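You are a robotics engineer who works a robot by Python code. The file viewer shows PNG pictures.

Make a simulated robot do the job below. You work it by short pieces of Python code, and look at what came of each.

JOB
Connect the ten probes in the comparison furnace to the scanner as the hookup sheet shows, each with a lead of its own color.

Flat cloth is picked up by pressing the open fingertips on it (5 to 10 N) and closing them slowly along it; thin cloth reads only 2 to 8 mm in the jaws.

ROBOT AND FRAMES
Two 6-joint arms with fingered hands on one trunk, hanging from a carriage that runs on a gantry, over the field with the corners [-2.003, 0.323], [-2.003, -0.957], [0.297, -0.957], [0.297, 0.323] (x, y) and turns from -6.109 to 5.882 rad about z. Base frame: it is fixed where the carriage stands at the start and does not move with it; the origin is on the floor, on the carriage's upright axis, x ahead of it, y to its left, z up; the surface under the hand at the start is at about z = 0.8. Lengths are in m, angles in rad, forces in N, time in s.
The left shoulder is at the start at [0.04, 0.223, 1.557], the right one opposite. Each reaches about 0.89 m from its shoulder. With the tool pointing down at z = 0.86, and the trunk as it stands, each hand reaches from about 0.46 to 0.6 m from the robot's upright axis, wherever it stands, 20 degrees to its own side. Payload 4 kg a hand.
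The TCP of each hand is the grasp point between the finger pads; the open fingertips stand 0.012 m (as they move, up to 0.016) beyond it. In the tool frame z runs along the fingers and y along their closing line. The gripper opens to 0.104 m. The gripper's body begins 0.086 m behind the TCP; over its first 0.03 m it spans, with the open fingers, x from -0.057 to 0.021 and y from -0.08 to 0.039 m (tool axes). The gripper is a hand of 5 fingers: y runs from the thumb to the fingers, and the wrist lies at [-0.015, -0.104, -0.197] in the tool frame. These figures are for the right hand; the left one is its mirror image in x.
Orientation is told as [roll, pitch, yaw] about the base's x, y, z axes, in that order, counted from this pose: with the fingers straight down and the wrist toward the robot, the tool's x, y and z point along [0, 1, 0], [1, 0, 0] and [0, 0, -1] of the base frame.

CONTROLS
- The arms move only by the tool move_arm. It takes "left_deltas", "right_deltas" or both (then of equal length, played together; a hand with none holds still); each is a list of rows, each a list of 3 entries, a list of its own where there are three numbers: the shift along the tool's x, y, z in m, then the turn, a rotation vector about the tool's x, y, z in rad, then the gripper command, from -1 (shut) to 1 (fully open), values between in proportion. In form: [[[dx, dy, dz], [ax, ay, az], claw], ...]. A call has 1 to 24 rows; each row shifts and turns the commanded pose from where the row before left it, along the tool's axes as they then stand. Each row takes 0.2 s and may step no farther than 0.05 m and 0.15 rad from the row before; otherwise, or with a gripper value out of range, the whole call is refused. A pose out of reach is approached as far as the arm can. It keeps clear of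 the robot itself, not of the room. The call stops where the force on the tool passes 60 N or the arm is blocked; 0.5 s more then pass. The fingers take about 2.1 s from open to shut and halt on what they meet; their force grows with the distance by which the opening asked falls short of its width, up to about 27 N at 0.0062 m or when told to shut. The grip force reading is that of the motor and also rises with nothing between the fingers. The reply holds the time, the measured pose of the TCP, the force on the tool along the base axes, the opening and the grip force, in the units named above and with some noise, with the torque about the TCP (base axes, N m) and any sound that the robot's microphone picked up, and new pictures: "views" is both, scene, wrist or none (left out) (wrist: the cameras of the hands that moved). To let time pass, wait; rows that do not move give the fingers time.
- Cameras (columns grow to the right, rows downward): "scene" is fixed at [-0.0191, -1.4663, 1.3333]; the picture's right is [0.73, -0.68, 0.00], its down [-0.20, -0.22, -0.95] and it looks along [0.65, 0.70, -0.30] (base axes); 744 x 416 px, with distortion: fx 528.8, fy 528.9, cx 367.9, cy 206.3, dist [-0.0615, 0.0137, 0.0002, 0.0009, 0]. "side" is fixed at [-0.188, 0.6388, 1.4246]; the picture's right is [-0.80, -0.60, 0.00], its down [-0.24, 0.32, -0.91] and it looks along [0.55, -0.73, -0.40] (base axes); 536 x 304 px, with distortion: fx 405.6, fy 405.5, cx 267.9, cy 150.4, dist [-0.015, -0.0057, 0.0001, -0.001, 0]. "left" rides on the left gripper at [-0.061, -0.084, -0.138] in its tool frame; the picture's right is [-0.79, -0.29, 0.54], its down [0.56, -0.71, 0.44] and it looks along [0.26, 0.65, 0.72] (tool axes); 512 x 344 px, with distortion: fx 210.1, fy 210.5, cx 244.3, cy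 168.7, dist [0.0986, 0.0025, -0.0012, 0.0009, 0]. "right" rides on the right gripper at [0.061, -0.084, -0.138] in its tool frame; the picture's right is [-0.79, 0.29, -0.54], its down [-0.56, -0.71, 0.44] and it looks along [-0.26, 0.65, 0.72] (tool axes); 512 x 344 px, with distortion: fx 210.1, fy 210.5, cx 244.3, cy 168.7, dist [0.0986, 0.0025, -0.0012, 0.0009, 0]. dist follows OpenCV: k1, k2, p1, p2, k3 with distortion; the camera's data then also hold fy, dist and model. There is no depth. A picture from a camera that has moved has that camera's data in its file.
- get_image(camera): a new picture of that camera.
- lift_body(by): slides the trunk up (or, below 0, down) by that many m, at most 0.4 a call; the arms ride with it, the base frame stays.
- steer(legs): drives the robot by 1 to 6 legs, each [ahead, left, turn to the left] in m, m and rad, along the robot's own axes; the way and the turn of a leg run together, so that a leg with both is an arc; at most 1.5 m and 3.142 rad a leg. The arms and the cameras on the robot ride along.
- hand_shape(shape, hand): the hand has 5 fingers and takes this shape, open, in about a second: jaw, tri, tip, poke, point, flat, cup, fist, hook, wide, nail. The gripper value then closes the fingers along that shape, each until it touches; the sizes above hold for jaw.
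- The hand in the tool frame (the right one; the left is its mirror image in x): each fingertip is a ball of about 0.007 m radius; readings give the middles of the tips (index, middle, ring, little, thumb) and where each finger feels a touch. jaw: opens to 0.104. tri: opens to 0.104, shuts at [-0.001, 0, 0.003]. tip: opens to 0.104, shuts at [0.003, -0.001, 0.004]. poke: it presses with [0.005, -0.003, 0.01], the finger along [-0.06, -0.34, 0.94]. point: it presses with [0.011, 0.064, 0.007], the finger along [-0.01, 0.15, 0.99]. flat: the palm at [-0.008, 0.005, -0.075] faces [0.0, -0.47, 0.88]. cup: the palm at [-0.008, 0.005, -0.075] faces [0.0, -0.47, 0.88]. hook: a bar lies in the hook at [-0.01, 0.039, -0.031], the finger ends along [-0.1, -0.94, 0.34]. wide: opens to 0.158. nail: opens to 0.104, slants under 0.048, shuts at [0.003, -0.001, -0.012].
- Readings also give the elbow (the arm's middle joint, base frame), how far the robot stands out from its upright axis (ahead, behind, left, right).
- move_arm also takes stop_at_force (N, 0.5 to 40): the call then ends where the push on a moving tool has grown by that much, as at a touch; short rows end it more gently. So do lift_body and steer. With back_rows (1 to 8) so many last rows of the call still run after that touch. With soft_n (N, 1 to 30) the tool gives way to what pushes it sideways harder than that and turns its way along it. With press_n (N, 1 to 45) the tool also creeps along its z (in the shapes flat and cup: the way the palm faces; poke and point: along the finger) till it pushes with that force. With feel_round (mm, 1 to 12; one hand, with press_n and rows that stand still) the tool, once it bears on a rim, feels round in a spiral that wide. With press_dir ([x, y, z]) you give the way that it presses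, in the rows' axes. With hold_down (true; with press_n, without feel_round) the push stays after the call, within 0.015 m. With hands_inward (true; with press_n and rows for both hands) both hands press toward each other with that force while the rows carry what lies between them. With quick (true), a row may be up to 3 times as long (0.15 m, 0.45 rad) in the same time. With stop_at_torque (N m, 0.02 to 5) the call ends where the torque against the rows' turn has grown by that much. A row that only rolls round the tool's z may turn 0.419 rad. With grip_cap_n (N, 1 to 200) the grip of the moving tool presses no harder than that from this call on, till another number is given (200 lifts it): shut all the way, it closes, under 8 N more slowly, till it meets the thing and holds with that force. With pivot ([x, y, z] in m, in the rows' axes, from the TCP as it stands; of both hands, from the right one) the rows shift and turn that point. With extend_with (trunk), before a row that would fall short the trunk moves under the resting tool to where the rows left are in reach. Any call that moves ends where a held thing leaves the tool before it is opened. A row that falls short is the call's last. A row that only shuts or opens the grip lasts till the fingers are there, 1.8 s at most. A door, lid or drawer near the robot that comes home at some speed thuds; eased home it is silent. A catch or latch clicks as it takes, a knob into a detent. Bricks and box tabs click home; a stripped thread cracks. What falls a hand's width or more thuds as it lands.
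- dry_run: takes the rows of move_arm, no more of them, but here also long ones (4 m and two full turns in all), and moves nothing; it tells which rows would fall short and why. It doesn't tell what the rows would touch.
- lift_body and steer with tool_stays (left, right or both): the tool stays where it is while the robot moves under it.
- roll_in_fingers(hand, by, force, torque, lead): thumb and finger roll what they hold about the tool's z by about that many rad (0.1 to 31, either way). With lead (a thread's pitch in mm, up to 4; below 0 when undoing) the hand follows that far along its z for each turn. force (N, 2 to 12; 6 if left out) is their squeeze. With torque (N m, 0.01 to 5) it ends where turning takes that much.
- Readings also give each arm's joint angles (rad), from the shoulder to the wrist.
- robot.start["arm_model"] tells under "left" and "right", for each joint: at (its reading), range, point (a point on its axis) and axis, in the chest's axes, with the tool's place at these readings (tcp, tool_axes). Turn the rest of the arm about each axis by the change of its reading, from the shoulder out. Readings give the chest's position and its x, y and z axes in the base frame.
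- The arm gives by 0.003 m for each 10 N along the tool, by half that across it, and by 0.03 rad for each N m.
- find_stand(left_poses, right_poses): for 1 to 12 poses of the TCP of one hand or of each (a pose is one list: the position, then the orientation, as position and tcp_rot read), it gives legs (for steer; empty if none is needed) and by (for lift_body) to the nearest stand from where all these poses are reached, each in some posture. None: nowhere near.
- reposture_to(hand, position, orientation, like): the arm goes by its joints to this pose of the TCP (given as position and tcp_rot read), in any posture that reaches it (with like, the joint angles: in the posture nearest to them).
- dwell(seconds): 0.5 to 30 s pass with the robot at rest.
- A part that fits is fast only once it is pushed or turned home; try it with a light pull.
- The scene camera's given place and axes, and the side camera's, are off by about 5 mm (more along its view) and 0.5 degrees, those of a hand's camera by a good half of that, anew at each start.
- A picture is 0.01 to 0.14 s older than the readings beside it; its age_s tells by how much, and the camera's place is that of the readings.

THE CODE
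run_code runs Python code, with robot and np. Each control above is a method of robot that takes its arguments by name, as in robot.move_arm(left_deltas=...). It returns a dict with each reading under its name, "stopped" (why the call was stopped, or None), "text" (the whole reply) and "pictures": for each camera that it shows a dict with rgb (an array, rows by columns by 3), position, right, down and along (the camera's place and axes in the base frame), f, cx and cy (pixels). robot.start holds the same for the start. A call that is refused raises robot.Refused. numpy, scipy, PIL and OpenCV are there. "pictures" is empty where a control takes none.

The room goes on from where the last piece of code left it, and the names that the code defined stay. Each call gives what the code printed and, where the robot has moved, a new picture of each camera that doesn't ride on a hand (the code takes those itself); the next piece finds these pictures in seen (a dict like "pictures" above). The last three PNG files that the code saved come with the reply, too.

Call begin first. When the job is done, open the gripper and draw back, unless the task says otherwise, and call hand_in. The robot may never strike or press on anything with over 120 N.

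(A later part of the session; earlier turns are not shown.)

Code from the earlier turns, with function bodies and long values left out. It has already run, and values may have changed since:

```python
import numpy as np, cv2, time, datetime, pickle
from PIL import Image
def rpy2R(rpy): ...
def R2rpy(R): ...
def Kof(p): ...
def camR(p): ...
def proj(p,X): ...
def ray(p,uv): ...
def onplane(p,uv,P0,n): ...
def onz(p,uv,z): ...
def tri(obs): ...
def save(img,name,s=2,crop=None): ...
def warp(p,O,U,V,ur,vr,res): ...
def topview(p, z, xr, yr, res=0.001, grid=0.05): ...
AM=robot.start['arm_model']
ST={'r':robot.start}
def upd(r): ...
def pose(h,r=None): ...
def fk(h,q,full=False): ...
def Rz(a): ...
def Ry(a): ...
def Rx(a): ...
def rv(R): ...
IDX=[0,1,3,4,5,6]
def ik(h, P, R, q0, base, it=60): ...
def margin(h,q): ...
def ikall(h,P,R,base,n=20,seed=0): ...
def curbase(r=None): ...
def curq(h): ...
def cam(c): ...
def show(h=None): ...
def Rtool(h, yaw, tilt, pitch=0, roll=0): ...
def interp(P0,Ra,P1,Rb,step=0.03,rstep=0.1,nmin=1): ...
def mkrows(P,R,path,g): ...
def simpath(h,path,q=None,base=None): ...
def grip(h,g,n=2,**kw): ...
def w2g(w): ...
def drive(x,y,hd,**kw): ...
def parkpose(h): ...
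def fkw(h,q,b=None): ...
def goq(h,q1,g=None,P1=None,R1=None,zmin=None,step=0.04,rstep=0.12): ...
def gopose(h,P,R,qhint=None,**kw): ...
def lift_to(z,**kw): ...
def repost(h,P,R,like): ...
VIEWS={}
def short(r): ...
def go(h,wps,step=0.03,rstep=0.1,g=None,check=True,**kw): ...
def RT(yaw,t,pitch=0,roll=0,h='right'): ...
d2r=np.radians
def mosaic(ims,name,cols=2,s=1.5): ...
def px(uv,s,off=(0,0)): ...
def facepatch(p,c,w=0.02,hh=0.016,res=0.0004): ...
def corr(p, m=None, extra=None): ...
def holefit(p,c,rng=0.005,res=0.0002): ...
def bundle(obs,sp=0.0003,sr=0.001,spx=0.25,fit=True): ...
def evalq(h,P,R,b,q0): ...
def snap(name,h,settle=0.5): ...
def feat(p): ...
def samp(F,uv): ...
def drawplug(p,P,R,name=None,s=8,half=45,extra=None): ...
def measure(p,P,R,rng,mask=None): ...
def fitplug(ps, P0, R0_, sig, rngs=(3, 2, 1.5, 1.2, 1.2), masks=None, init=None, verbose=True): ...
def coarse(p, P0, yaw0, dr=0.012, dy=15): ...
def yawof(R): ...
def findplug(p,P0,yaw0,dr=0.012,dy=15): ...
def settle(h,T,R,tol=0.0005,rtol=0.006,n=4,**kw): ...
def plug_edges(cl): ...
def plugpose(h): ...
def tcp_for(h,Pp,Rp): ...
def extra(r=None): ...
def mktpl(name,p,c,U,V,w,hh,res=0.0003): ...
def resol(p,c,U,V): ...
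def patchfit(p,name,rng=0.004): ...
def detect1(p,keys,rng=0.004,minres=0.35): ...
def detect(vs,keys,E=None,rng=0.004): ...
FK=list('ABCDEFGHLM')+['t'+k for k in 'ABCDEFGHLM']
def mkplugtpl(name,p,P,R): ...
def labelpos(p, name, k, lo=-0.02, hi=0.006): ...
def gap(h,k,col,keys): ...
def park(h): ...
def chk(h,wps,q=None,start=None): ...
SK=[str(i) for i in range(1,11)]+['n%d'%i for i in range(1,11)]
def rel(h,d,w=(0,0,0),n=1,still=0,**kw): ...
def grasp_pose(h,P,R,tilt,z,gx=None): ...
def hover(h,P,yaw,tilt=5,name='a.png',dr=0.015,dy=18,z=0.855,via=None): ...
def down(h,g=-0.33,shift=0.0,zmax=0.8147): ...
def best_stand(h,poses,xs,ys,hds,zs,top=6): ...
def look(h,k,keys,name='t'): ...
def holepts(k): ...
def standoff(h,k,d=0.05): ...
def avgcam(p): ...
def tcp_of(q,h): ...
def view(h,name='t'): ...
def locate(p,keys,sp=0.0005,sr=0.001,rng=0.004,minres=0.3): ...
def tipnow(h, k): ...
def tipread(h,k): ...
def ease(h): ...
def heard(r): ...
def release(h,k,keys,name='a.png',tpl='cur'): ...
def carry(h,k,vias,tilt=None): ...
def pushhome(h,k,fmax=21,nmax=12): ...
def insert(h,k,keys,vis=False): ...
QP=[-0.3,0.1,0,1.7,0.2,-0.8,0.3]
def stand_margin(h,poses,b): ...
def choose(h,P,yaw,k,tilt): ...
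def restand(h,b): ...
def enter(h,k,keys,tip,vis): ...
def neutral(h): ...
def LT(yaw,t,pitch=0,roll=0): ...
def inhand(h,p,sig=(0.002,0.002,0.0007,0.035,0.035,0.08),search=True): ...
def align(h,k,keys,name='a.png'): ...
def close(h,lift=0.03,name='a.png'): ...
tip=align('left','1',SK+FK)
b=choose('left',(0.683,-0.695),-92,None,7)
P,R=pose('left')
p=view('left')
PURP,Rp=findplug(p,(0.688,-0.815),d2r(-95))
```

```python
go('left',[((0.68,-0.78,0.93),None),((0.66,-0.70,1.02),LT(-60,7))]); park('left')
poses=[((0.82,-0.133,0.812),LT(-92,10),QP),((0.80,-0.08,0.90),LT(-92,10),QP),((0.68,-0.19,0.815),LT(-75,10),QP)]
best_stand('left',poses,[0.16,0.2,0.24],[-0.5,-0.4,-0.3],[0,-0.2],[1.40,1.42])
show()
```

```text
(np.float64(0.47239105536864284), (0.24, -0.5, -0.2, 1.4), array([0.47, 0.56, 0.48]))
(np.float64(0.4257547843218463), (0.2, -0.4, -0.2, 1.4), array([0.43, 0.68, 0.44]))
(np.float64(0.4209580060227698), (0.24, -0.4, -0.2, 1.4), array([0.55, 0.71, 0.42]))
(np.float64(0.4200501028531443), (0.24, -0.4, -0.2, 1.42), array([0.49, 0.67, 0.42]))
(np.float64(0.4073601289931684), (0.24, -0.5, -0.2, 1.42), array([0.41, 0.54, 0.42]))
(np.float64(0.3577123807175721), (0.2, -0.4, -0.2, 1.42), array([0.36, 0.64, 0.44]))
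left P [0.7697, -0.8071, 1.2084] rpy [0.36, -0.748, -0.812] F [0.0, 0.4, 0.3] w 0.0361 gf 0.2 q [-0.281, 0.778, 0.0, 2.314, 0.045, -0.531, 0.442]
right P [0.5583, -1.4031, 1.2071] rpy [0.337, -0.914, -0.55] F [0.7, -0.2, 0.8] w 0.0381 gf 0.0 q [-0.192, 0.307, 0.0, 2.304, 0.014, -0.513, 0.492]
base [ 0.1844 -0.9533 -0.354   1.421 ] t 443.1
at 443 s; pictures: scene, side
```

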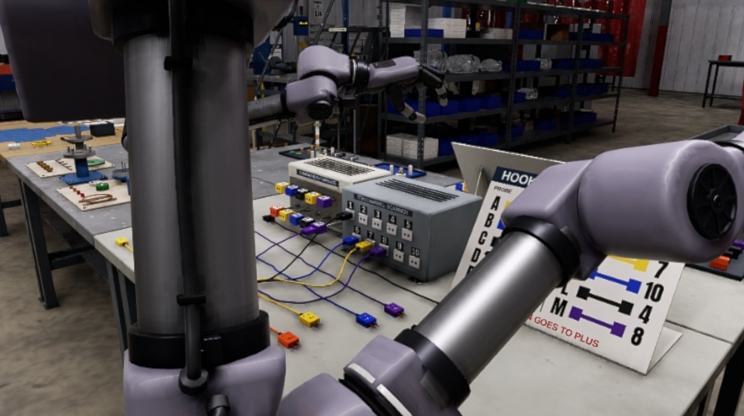

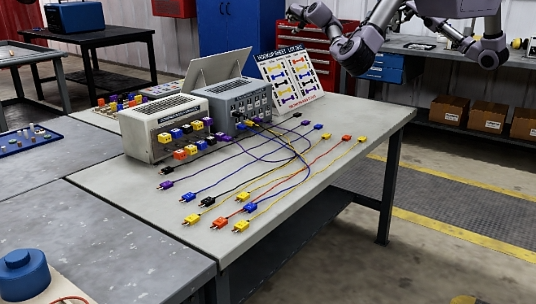

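```python
drive(0.235,-0.42,-0.2); show()
gopose('left',(0.72,-0.07,1.0),LT(-90,10),QP,zmin=0.97,g=-0.3)
go('left',[((0.76,-0.075,0.90),LT(-92,10)),((0.81,-0.085,0.85),LT(-92,10))],step=0.02)
p=view('left','hov'); Pp,Rp=findplug(p,(0.822,-0.114),d2r(88)); 
mosaic([drawplug(p,Pp,Rp,s=7,half=50),cv2.resize(p['rgb'],None,fx=2,fy=2,interpolation=cv2.INTER_CUBIC)[:,300:]],'a.png',2,1); show('left')
```

```text
left P [0.7885, -0.1754, 1.2096] rpy [0.359, -0.747, -0.651] F [0.2, 0.0, 1.3] w 0.0361 gf 0.0 q [-0.276, 0.775, 0.0, 2.316, 0.052, -0.534, 0.433]
right P [0.677, -0.7959, 1.208] rpy [0.337, -0.914, -0.39] F [0.3, -1.2, 0.9] w 0.0381 gf 0.1 q [-0.192, 0.307, 0.0, 2.304, 0.014, -0.513, 0.492]
base [ 0.2347 -0.4093 -0.197   1.4212] t 446.4
fit d mm [-0.32 -0.2  -0.  ] deg [0.  0.  1.6] med px 0.31 inl 0.64
plug [ 0.8186 -0.1154  0.8063] yaw 86.6 score 0.72
left P [0.8092, -0.0852, 0.85] rpy [-0.177, 0.002, -0.031] F [-0.5, 0.5, 0.5] w 0.0361 gf 0.0 q [0.075, 0.421, 0.0, 1.374, 0.545, -0.81, 0.089]
base [ 0.2347 -0.409  -0.197   1.4212] t 451.8
at 452 s; pictures: scene, side, a.png
```

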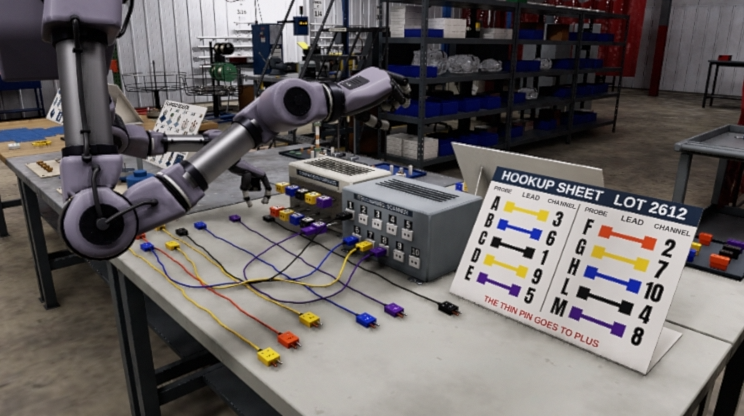

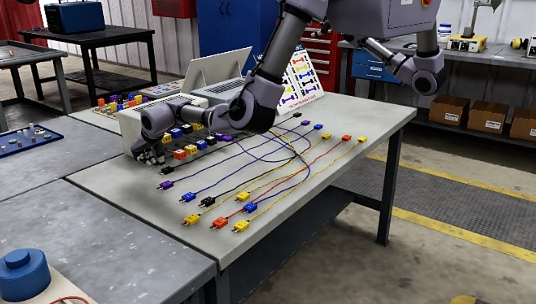

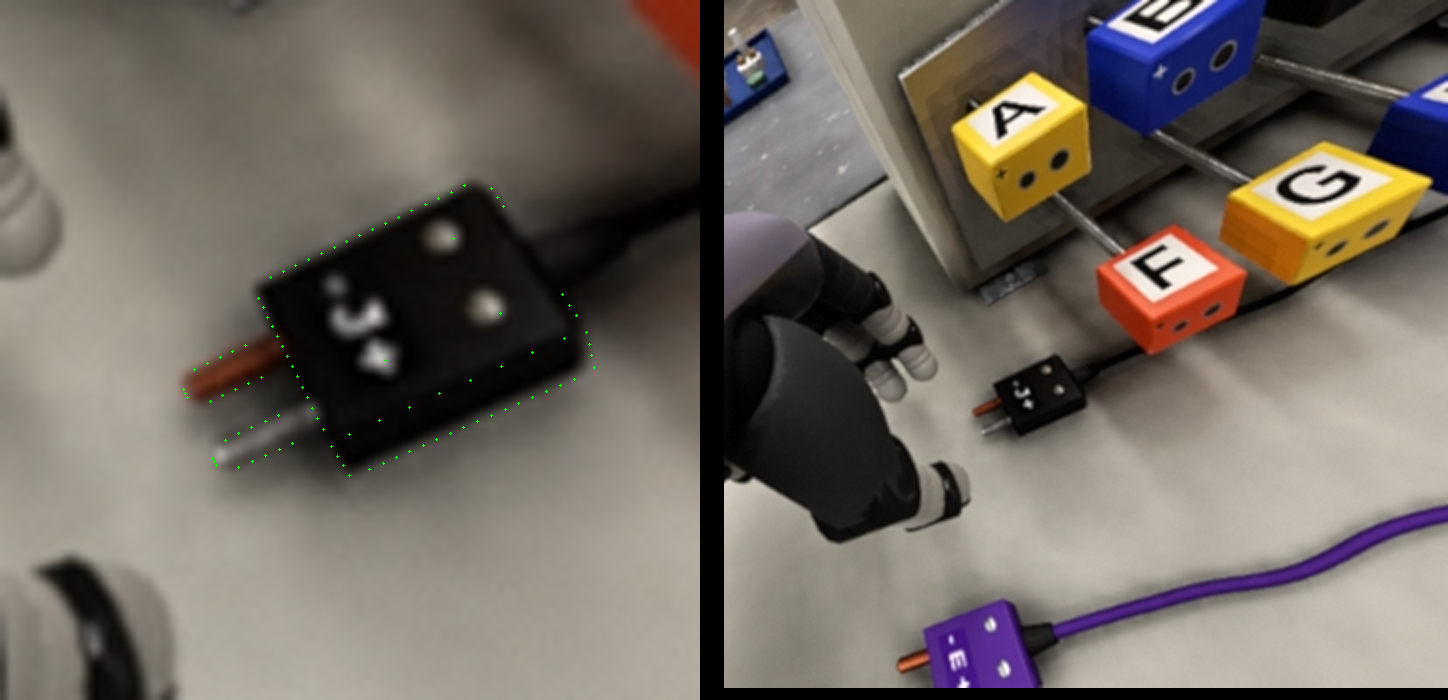

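```python
yw=np.degrees(yawof(Rp))-180; R=LT(yw,12); T=Pp+Rp@[-0.018,0,0]; T[2]=0.824
r=go('left',[(T+[0,0.025,0.005],R),(T,R)],step=0.006,stop_at_force=4)
assert not r['stopped']
r=rel('left',[0,0,-0.014],n=10,stop_at_force=3); show('left'); extra()
grip('left',-1,3,grip_cap_n=12); show('left'); extra(); a=view('left')
t=ST['r']['left_touch']; assert t[4] and (t[0] or t[1])
P,R=pose('left')
r=go('left',[(P+[0,0,0.006],R),((0.775,-0.138,P[2]+0.012),R),((0.72,-0.165,P[2]+0.02),LT(yw+10,12)),((0.68,-0.19,P[2]+0.006),LT(yw+17,12))],step=0.008,stop_at_force=6); show('left'); extra()
assert not r['stopped']
rel('left',[0,0,-0.012],n=10,stop_at_force=3); grip('left',-0.3,3,grip_cap_n=200); rel('left',[0,0.02,0.05],n=5)
p=view('left'); BLK,Rp=findplug(p,(0.676,-0.173),d2r(yw+197)); BLKY=np.degrees(yawof(Rp))
mosaic([a,p],'a.png',2,1.5)
```

```text
STOPPED: stopped in row 10 (left hand): the force on the tool changed by as much as was asked; the commanded pose now lies on the row's line, as far along as the tool got
left P [0.819, -0.1328, 0.8138] rpy [-0.206, 0.005, -0.064] F [-0.2, -0.6, 1.5] w 0.0362 gf 0.0 q [0.159, 0.302, 0.0, 1.216, 0.522, -0.747, -0.014]
base [ 0.2347 -0.409  -0.197   1.4212] t 457.0
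  > left_touch : [None, [0.0146, 0.0237, 0.0121], None, None, None]
left P [0.8171, -0.1316, 0.8152] rpy [-0.208, 0.007, -0.064] F [0.2, 0.6, 0.6] w 0.0216 gf 12.5 q [0.157, 0.304, 0.0, 1.218, 0.524, -0.749, -0.014]
base [ 0.2347 -0.409  -0.197   1.4212] t 458.5
  > left_mean force : [0.27, -0.34, 0.81]
  > left_touch : [[-0.0074, 0.0143, 0.0046], [0.0095, 0.0146, 0.0035], None, None, [0.0001, -0.0108, 0.0034]]
  > right_mean force : [0.04, 0.08, -0.06]
left P [0.6809, -0.1904, 0.8198] rpy [-0.207, -0.002, 0.233] F [0.2, -0.1, 0.3] w 0.0217 gf 12.0 q [-0.276, 0.066, 0.0, 1.672, -0.094, -0.731, 0.588]
base [ 0.2347 -0.409  -0.197   1.4212] t 465.8
  > left_touch : [[-0.0072, 0.014, 0.0024], [0.011, 0.0136, 0.0038], None, None, [0.0, -0.0127, 0.0029]]
STOPPED: stopped in row 9 (left hand): the force on the tool changed by as much as was asked; the commanded pose now lies on the row's line, as far along as the tool got
fit d mm [-0.5  -0.25 -0.  ] deg [-0.   0.  -0.1] med px 0.27 inl 0.58
plug [ 0.6756 -0.1749  0.8063] yaw 109.5 score 0.82
at 472 s; pictures: scene, side, a.png
```

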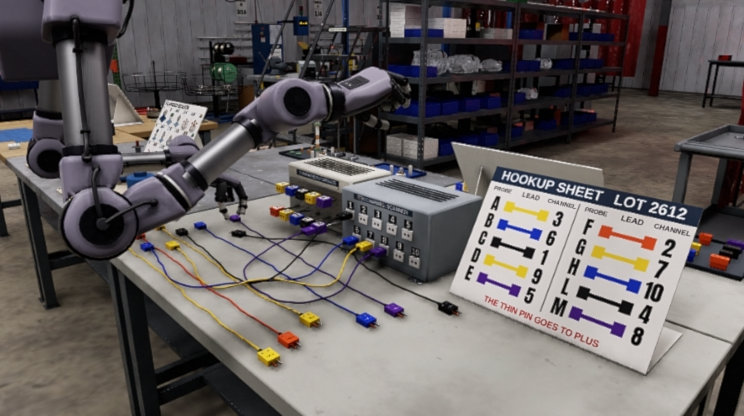

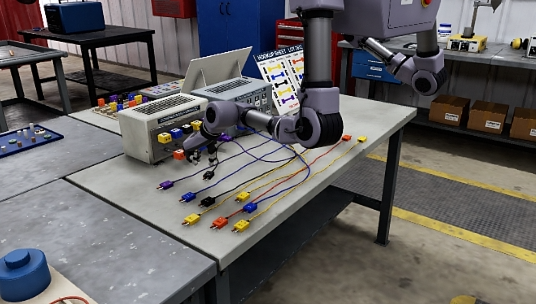

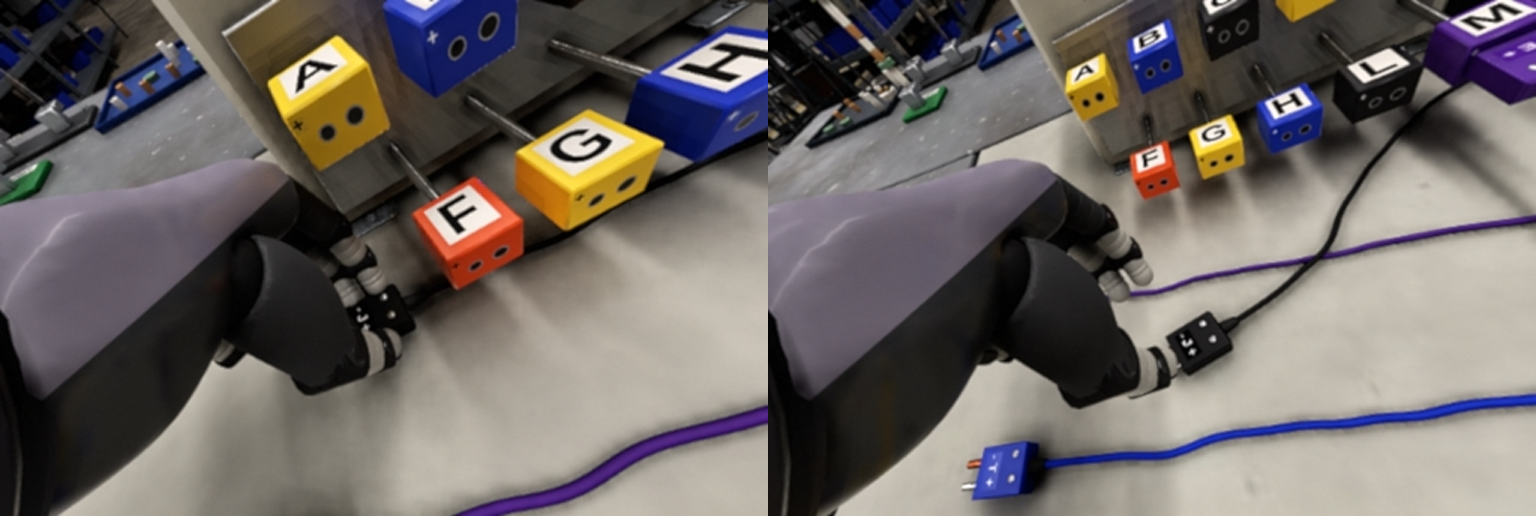

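```python
go('left',((0.68,-0.13,1.02),LT(-80,8))); park('left')
b=choose('right',BLK[:2],BLKY,'L',5); print(b)
drive(b[0],b[1],b[2]); lift_to(b[3]); show()
gopose('right',(0.62,-0.17,1.0),RT(60,5),QP,zmin=0.97,g=0)
Pp,Rp=hover('right',BLK[:2],BLKY,tilt=5); show('right')
```

```text
now -1.00 best (np.float64(0.41276484757124143), (0.27, 0.05, 0, 1.38))
(0.27, 0.05, 0, 1.38)
left P [0.765, 0.3963, 1.1646] rpy [0.368, -0.749, -0.452] F [0.3, 0.5, 0.1] w 0.0361 gf 0.1 q [-0.286, 0.775, 0.0, 2.299, 0.031, -0.51, 0.445]
right P [0.7783, -0.2395, 1.1676] rpy [0.337, -0.912, -0.189] F [-0.2, 0.4, 0.1] w 0.0381 gf 0.1 q [-0.194, 0.305, 0.0, 2.302, 0.014, -0.51, 0.492]
base [0.2668 0.0521 0.01   1.3819] t 479.7
Traceback (most recent call last):
  File "code78", line 5, in <module>
    gopose('right',(0.62,-0.17,1.0),RT(60,5),QP,zmin=0.97,g=0)
    ~~~~~~^^^^^^^^^^^^^^^^^^^^^^^^^^^^^^^^^^^^^^^^^^^^^^^^^^^^
Exception: no ik 0.076 [-0.2377 -0.4014  0.      2.3637 -0.611  -1.3458  0.1194]
at 480 s; pictures: scene, side
```

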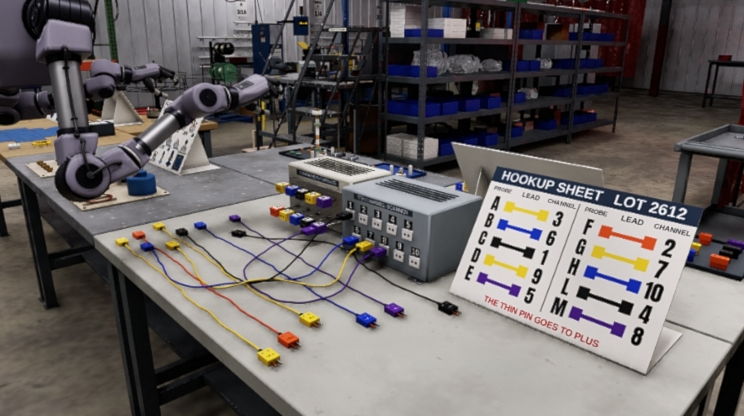

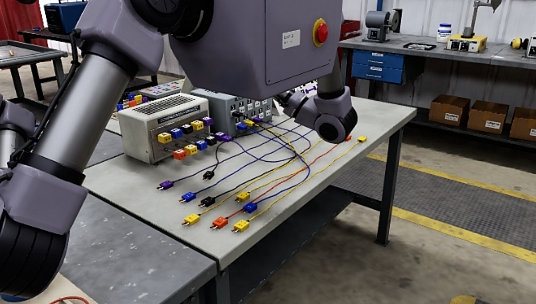

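```python
gopose('right',(0.69,-0.24,0.96),RT(90,5),QP,zmin=0.95,g=0)
Pp,Rp=hover('right',BLK[:2],BLKY,tilt=5); show('right')
```

```text
fit d mm [-0.69 -0.51 -0.  ] deg [-0.   0.   0.3] med px 0.18 inl 0.76
plug [ 0.6743 -0.1744  0.8063] yaw 109.8 score 0.73
right P [0.69, -0.2077, 0.8554] rpy [0.088, -0.001, 0.337] F [0.4, 0.1, -0.5] w 0.0496 gf 0.1 q [-0.159, 0.159, 0.0, 1.908, 0.419, -1.143, -0.281]
base [0.2668 0.0521 0.01   1.3819] t 483.9
at 484 s; pictures: scene, side, a.png
```

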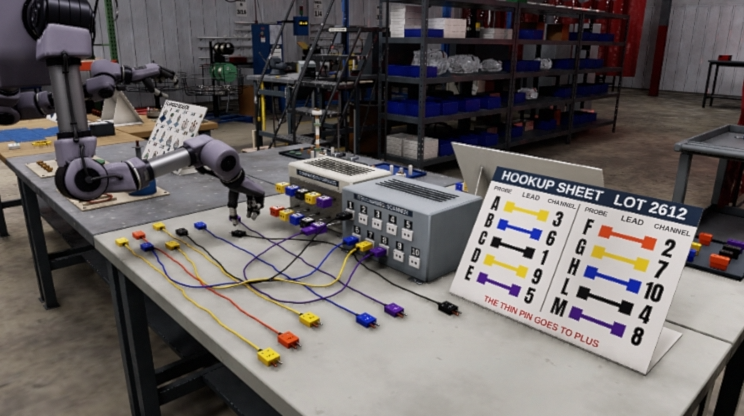

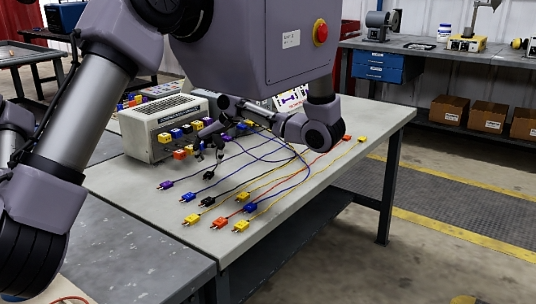

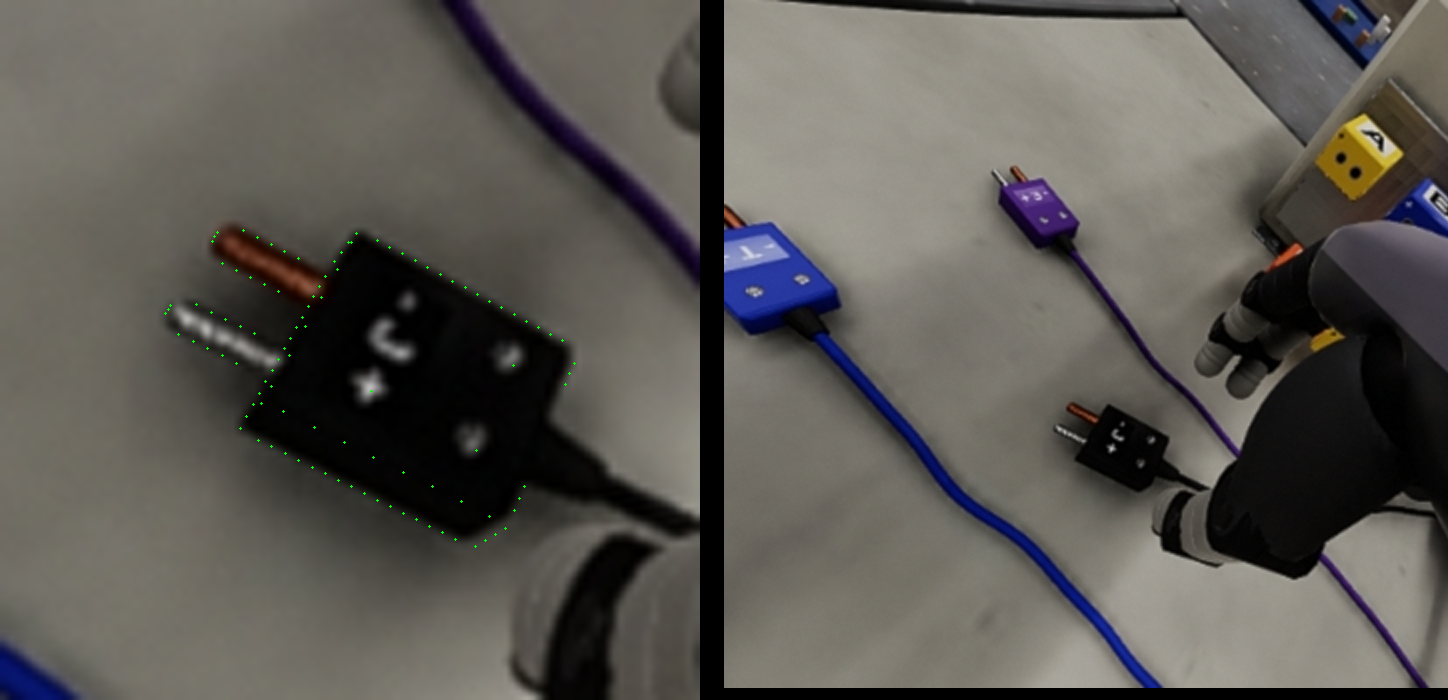

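```python
down('right'); close('right',name='b.png')
carry('right','L',[((0.66,-0.24,0.88),RT(55,5)),((0.67,-0.32,0.885),RT(5,5))]); tip=align('right','L',FK+SK)
```

```text
fit d mm [-1.58 -0.3  -0.  ] deg [0.  0.  2.4] med px 0.32 inl 0.58
plug [ 0.6742 -0.1748  0.8063] yaw 109.1 score 0.45
STOPPED: stopped in row 8 (right hand): the force on the tool changed by as much as was asked; the commanded pose now lies on the row's line, as far along as the tool got
down z 0.8134 F [-0.53, 0.92, 2.81] touch [None, [-0.0145, 0.0219, 0.0122], None, None, None]
fit d mm [-0.04  0.11 -0.  ] deg [0.  0.  0.8] med px 0.41 inl 0.61
plug [ 0.6749 -0.1739  0.8063] yaw 109.9 score 0.38
plug in tool [20.7 -0.4  8.9]
closed w 0.0188 gf 26.8 z 0.8128 F [0.11, -0.15, 0.52] touch [[0.007, 0.0113, 0.0048], [-0.01, 0.0118, 0.0035], None, None, [-0.0014, -0.0127, 0.0022]]
fit d mm [-0.28  0.55 -0.01] deg [ 0.   0.  -0.7] med px 0.54 inl 0.47
tips in tool mm [36.09 -1.13  9.74] copper a* 22
fit d mm [-0.08  0.3  -0.09] deg [0.  0.1 0.8] med px 0.19 inl 0.79
tips in tool mm [35.99 -1.37  9.87] copper a* 22
F [-0.16, -0.15, 0.03] w 0.0186
locate ['E', 'H', 'tL', 'tM'] shift [ 0.  -0.1  0.2] res 0.1
fit d mm [ 0.45  0.08 -0.08] deg [ 0.1  0.1 -0.7] med px 0.15 inl 0.85
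tips in tool mm [36.53 -0.24  9.91] copper a* 20
tip-hole mm [-55.13  -1.05   0.69] deg [-0.2  0.2 -1.8] F [0.24, 0.1, -0.06]
locate ['D', 'E', 'tH', 'tL', 'tM'] shift [-0.1  0.1  0.3] res 0.04
fit d mm [ 0.35  0.24 -0.09] deg [ 0.   0.1 -0.7] med px 0.14 inl 0.91
tips in tool mm [36.43 -0.43  9.91] copper a* 19
tip-hole mm [-29.79  -0.1   -0.66] deg [-0.4 -0.   0.1] F [0.01, -0.09, -0.06]
at 502 s; pictures: scene, side, b.png, a.png
```

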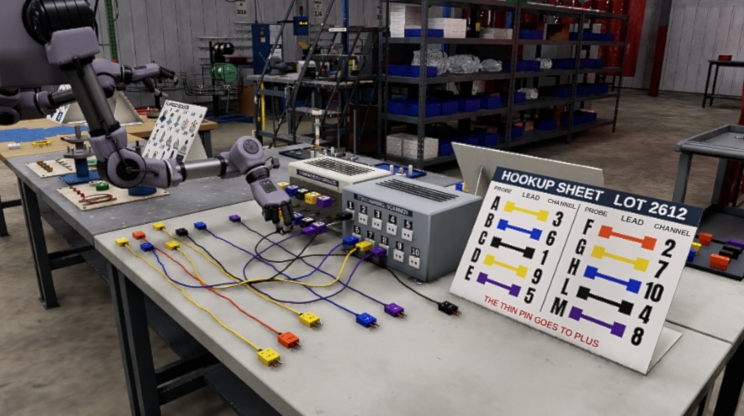

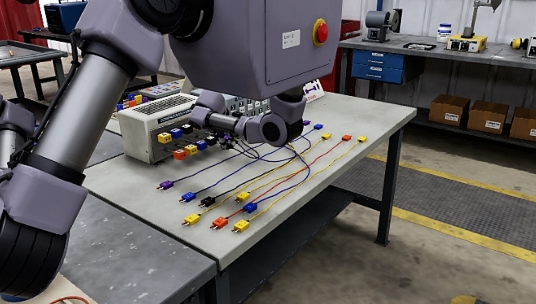

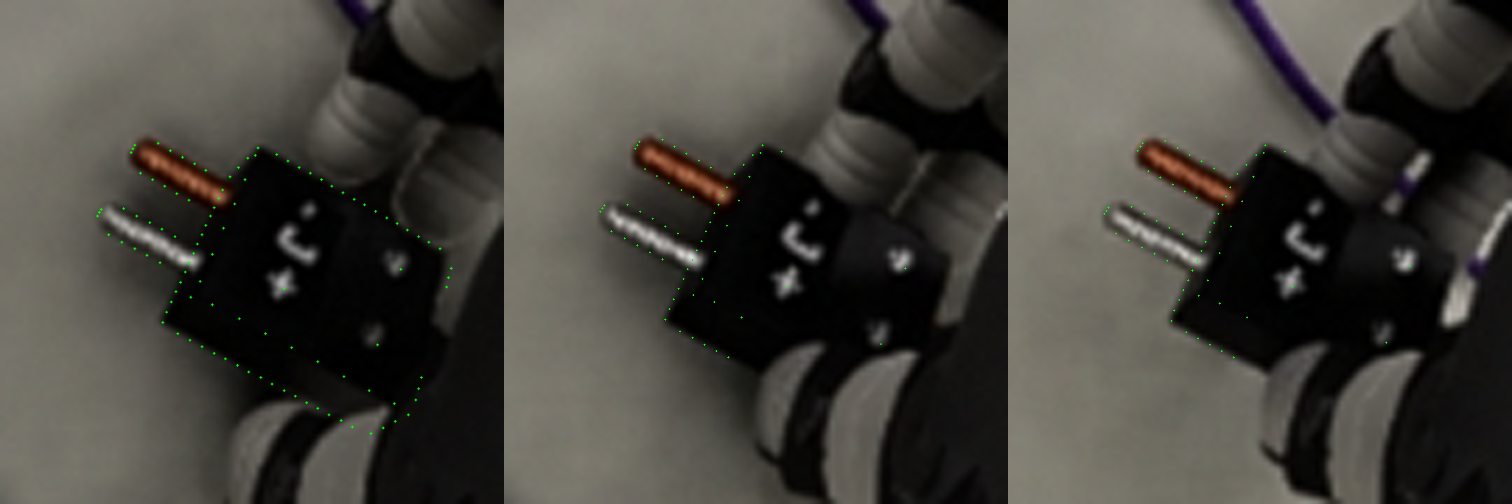

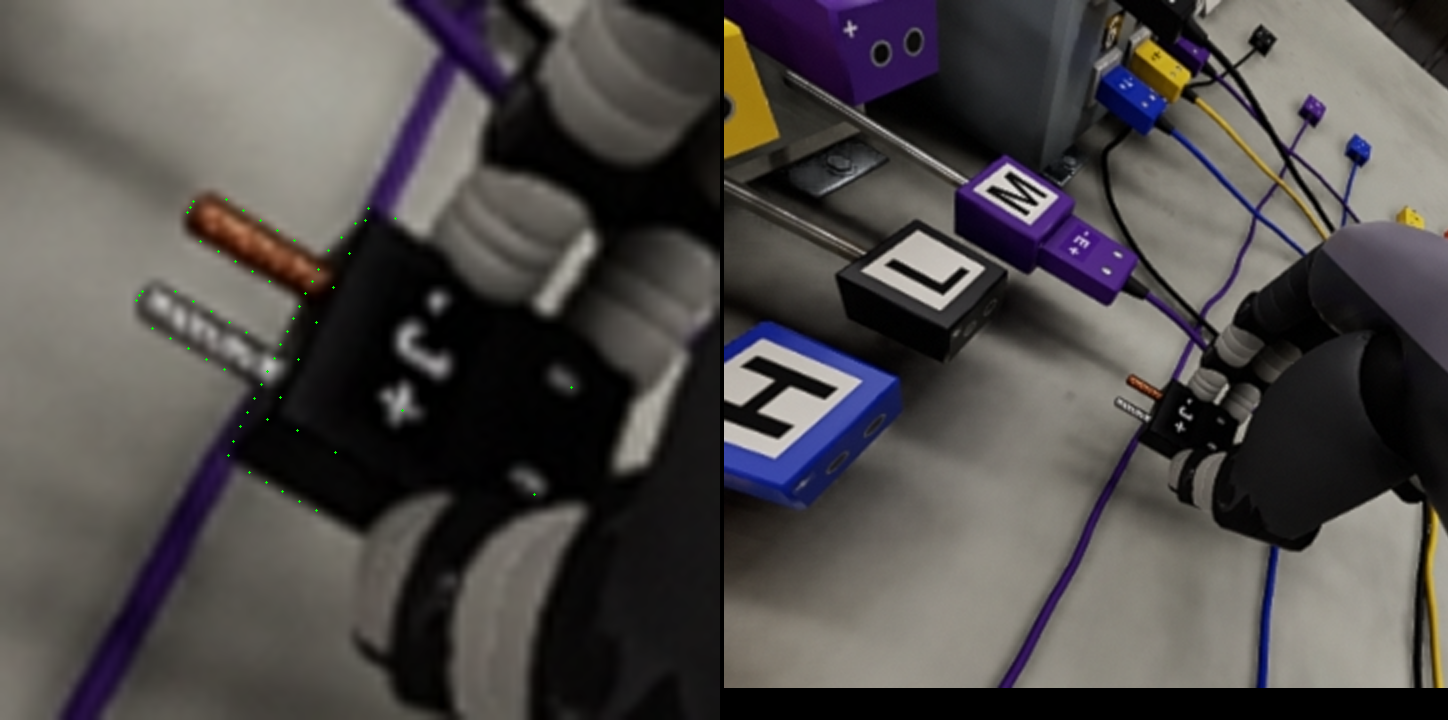

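```python
enter('right','L',FK,tip,True); pushhome('right','L'); release('right','L',FK+SK)
```

```text
locate ['D', 'tD', 'tE', 'tH', 'tL', 'tM'] shift [-0.7 -1.1  0.6] res 0.15
  tip(seen) [-3.6 -0.1 -0.2] F [-0.36, -0.03, -0.14]
locate ['D', 'tD', 'tE', 'tH', 'tL', 'tM'] shift [ 0.1 -0.4 -0.5] res 0.08
  tip(seen) [ 4.4 -0.2 -0.6] F [-1.66, -1.07, 0.29]
  push [ 6.1  0.  -0.1] F [-4.  -0.2  0.2] 
  push [ 9.1 -0.7 -0.9] F [-4.4 -0.2  0.4] 
  push [ 9.8 -0.1 -0.4] F [-6.8 -1.4  0.5] 
  push [11.5 -0.9 -1.4] F [-11.    0.7   2. ] 
  push [13.2 -0.9 -0.9] F [-12.3   0.    1.7] 
  push [15.9 -0.8 -0.4] F [-9.4 -0.2  0.1] snap
  push [16.1 -0.8 -0.4] F [-13.5  -1.2  -0.5] 
  eased F [-3.72, -0.4, -2.64]
locate ['E', 'tE', 'tL', 'tM'] shift [-0.1  0.1  0.3] res 0.07
AFTER RELEASE L gap -0.2 side 0.2 sc 0.93
at 525 s; pictures: scene, side, a.png
```

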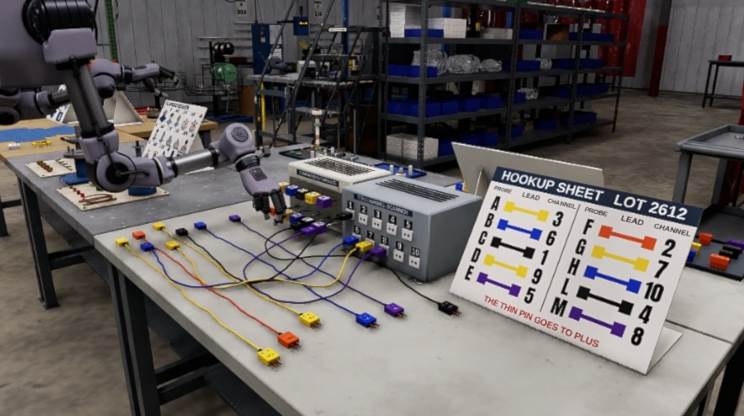

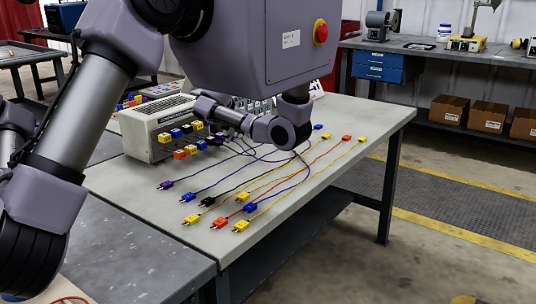

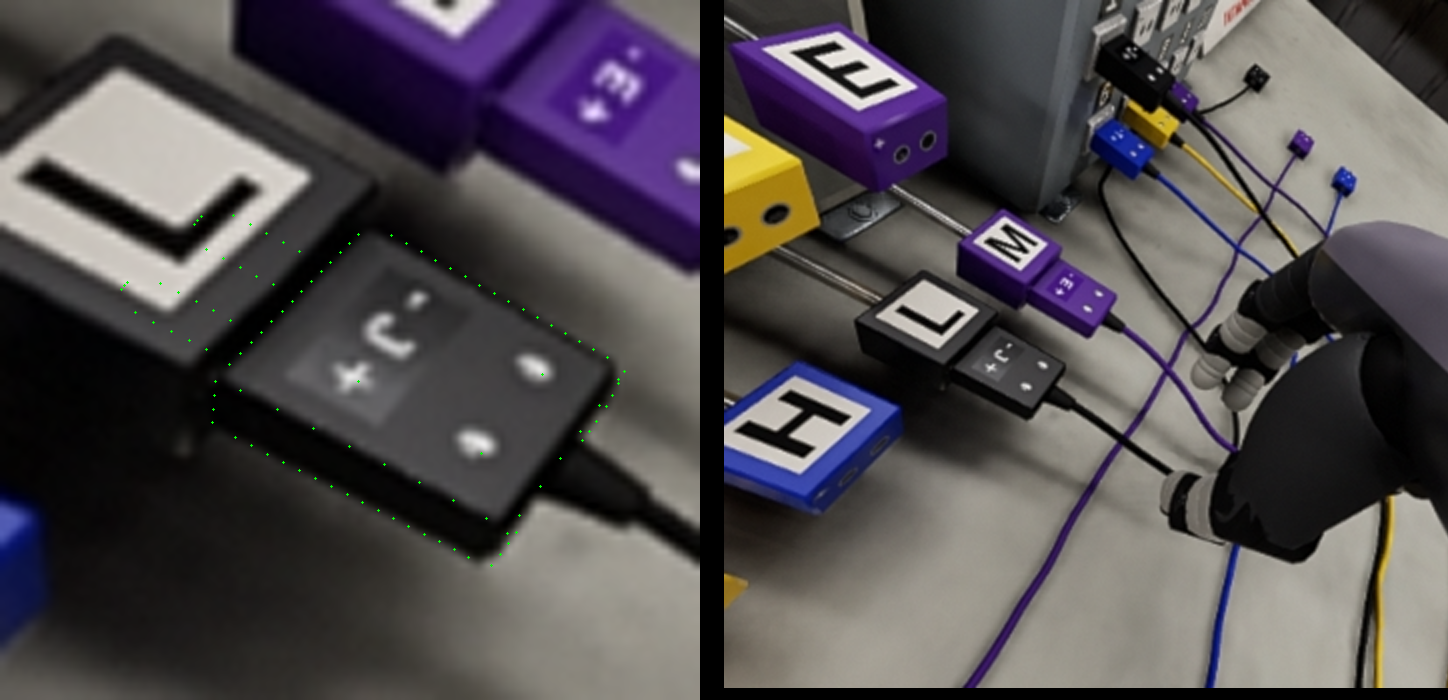

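```python
def neutral(h):
    P,R=pose(h)
    if h=='left': go(h,[((min(P[0],0.72),P[1],max(P[2],0.95)),None),((0.63,-0.73,0.96),LT(-42,7))])
    else: go(h,[((min(P[0],0.71),P[1],max(P[2],0.94)),None),((0.68,-0.20,0.94),RT(40,5))])
pL=onz(corr(VIEWS['hov']),px((1040-724+0,207),2),0.812); print(pL)
neutral('right')
b=choose('right',(0.742,-0.075),85,'E',5); restand('right',b)
Pp,Rp=hover('right',(0.744,-0.056),84,tilt=5); show('right')
```

```text
[ 0.7374 -0.0634  0.812 ]
Traceback (most recent call last):
  File "code82", line 7, in <module>
    neutral('right')
    ~~~~~~~^^^^^^^^^
  File "code82", line 5, in neutral
    else: go(h,[((min(P[0],0.71),P[1],max(P[2],0.94)),None),((0.68,-0.20,0.94),RT(40,5))])
          ~~^^^^^^^^^^^^^^^^^^^^^^^^^^^^^^^^^^^^^^^^^^^^^^^^^^^^^^^^^^^^^^^^^^^^^^^^^^^^^^
Exception: [('right hand out of reach, approached as far as the arm can', "row 7 (row 7: the arm would meet the robot's body; short by 0.012 m and 0.052 rad)")]
at 526 s; pictures: scene, side
```

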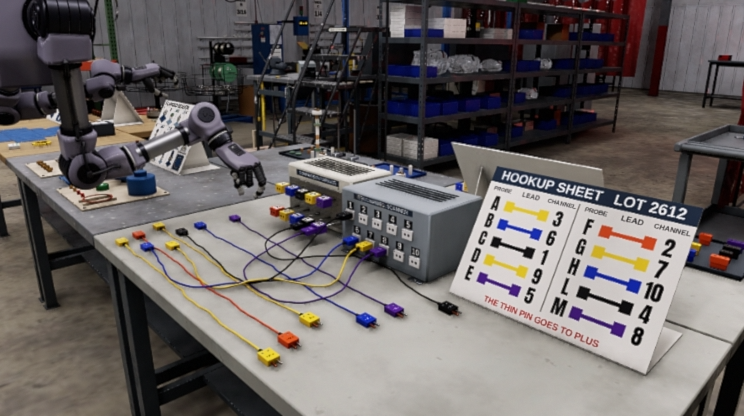

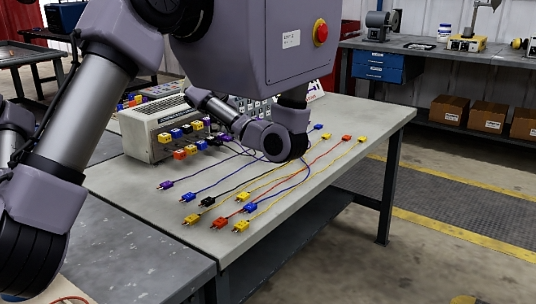

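```python
show('right')
def margin(h,q):
    rg=np.array(AM[h]['range']).copy(); rg[1,0]=-0.25; return np.minimum(q-rg[:,0],rg[:,1]-q)[IDX].min()
b=choose('right',(0.740,-0.070),85,'E',5); restand('right',b)
Pp,Rp=hover('right',(0.740,-0.050),84,tilt=5); show('right')
```

```text
right P [0.6882, -0.2514, 0.9406] rpy [0.087, -0.005, -1.128] F [-0.1, -0.4, 0.7] w 0.0359 gf 0.0 q [-0.049, -0.201, 0.0, 1.925, -0.73, -1.461, 1.04]
base [0.2668 0.052  0.01   1.3814] t 526.4
now -0.11 best (np.float64(0.32995758255765534), (0.27, 0.25, 0.2, 1.38))
stand [0.2714 0.2309 0.174  1.3788] [ 0.687  -0.2477  0.9412]
fit d mm [ 0.32  1.25 -0.  ] deg [-0.   0.  -1.9] med px 0.12 inl 0.88
plug [ 0.7404 -0.0456  0.8063] yaw 85.1 score 0.67
right P [0.7371, -0.085, 0.8532] rpy [0.091, 0.002, -0.105] F [0.7, -0.2, 0.2] w 0.0482 gf 0.0 q [-0.293, 0.405, 0.0, 1.873, 0.182, -0.935, 0.497]
base [0.2714 0.2309 0.174  1.3789] t 534.9
at 535 s; pictures: scene, side, a.png
```

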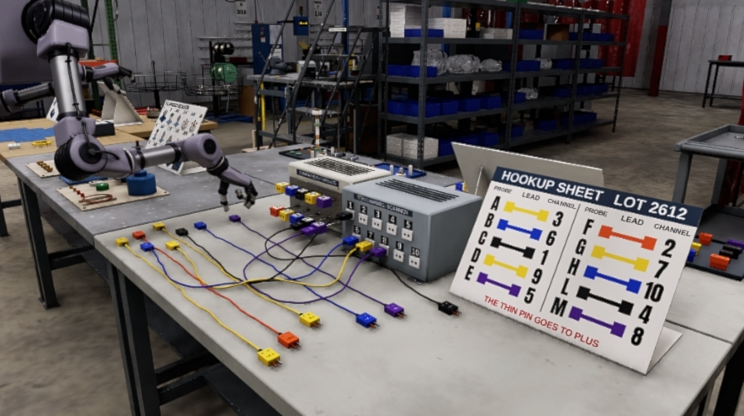

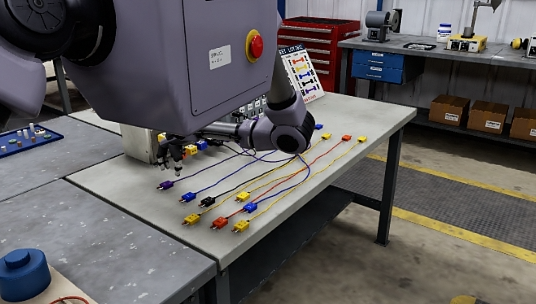

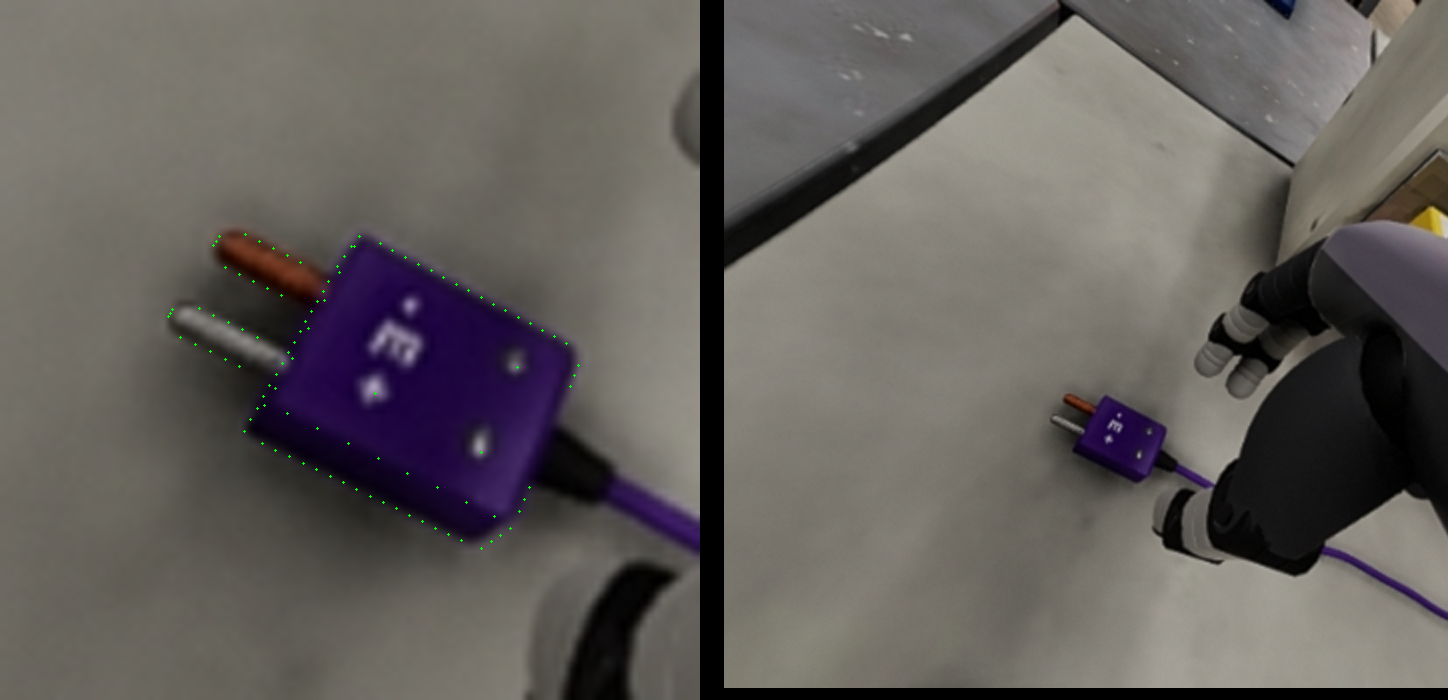

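```python
down('right'); close('right',name='b.png')
T,R=standoff('right','E',0.055); V=[((0.70,-0.13,0.92),RT(55,5)),((0.68,-0.28,0.95),RT(10,5))]; chk('right',V+[(T,R)])
carry('right','E',V); tip=align('right','E',FK+SK)
```

```text
fit d mm [ 0.2   0.47 -0.  ] deg [ 0.   0.  -0.1] med px 0.11 inl 0.79
plug [ 0.74   -0.0463  0.8063] yaw 84.9 score 0.49
STOPPED: stopped in row 8 (right hand): the force on the tool changed by as much as was asked; the commanded pose now lies on the row's line, as far along as the tool got
down z 0.8135 F [-0.28, 0.22, 2.56] touch [None, [-0.0143, 0.0233, 0.0124], None, None, None]
fit d mm [ 0.99  0.7  -0.  ] deg [ 0.   0.  -2.6] med px 0.12 inl 0.78
plug [ 0.7402 -0.0463  0.8063] yaw 85.4 score 0.52
plug in tool [18.8 -0.9  8.8]
closed w 0.0167 gf 27.1 z 0.8128 F [-0.35, 0.26, 1.31] touch [[0.0079, 0.0127, 0.0044], [-0.01, 0.0126, 0.003], None, None, [-0.0008, -0.0142, 0.0033]]
fit d mm [0.18 0.72 0.  ] deg [-0.  0.  1.] med px 0.19 inl 0.71
tips in tool mm [33.87 -2.25  9.39] copper a* 21
fit d mm [ 0.02  0.57 -0.09] deg [0.  0.2 0. ] med px 0.22 inl 0.84
tips in tool mm [33.86 -2.11  9.59] copper a* 21
F [0.42, 0.21, -0.06] w 0.0167
[ 0.7  -0.13  0.92] [-0.41  0.5   2.1  -0.07 -1.25  1.13] err 0.0000 marg 0.41 j6 0.97
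[ 0.68 -0.28  0.95] [-0.55  1.04  2.02  0.25 -1.52  2.11] err 0.0000 marg 0.41 j6 1.27
[ 0.7472 -0.3651  0.9111] [-0.07  0.79  1.47  0.15 -1.46  1.81] err 0.0000 marg 0.49 j6 1.46
locate ['tE', 'tH', 'tL', 'tM'] shift [0.2 0.1 0.1] res 0.13
fit d mm [ 0.26  0.62 -0.1 ] deg [ 0.   0.1 -1.5] med px 0.26 inl 0.68
tips in tool mm [34.11 -1.29  9.55] copper a* 22
tip-hole mm [-54.87   0.07  -0.9 ] deg [ 0.1  0.2 -1.2] F [0.2, 0.07, -0.38]
locate ['tD', 'tE', 'tL', 'tM'] shift [ 0.1  0.4 -0.6] res 0.09
fit d mm [ 0.42  1.05 -0.01] deg [-0.  0. -2.] med px 0.30 inl 0.73
tips in tool mm [34.27 -1.44  9.46] copper a* 22
tip-hole mm [-28.95  -0.01   0.17] deg [ 0.1 -0.3 -0.9] F [-0.17, 0.33, -0.13]
at 553 s; pictures: scene, side, b.png, a.png
```

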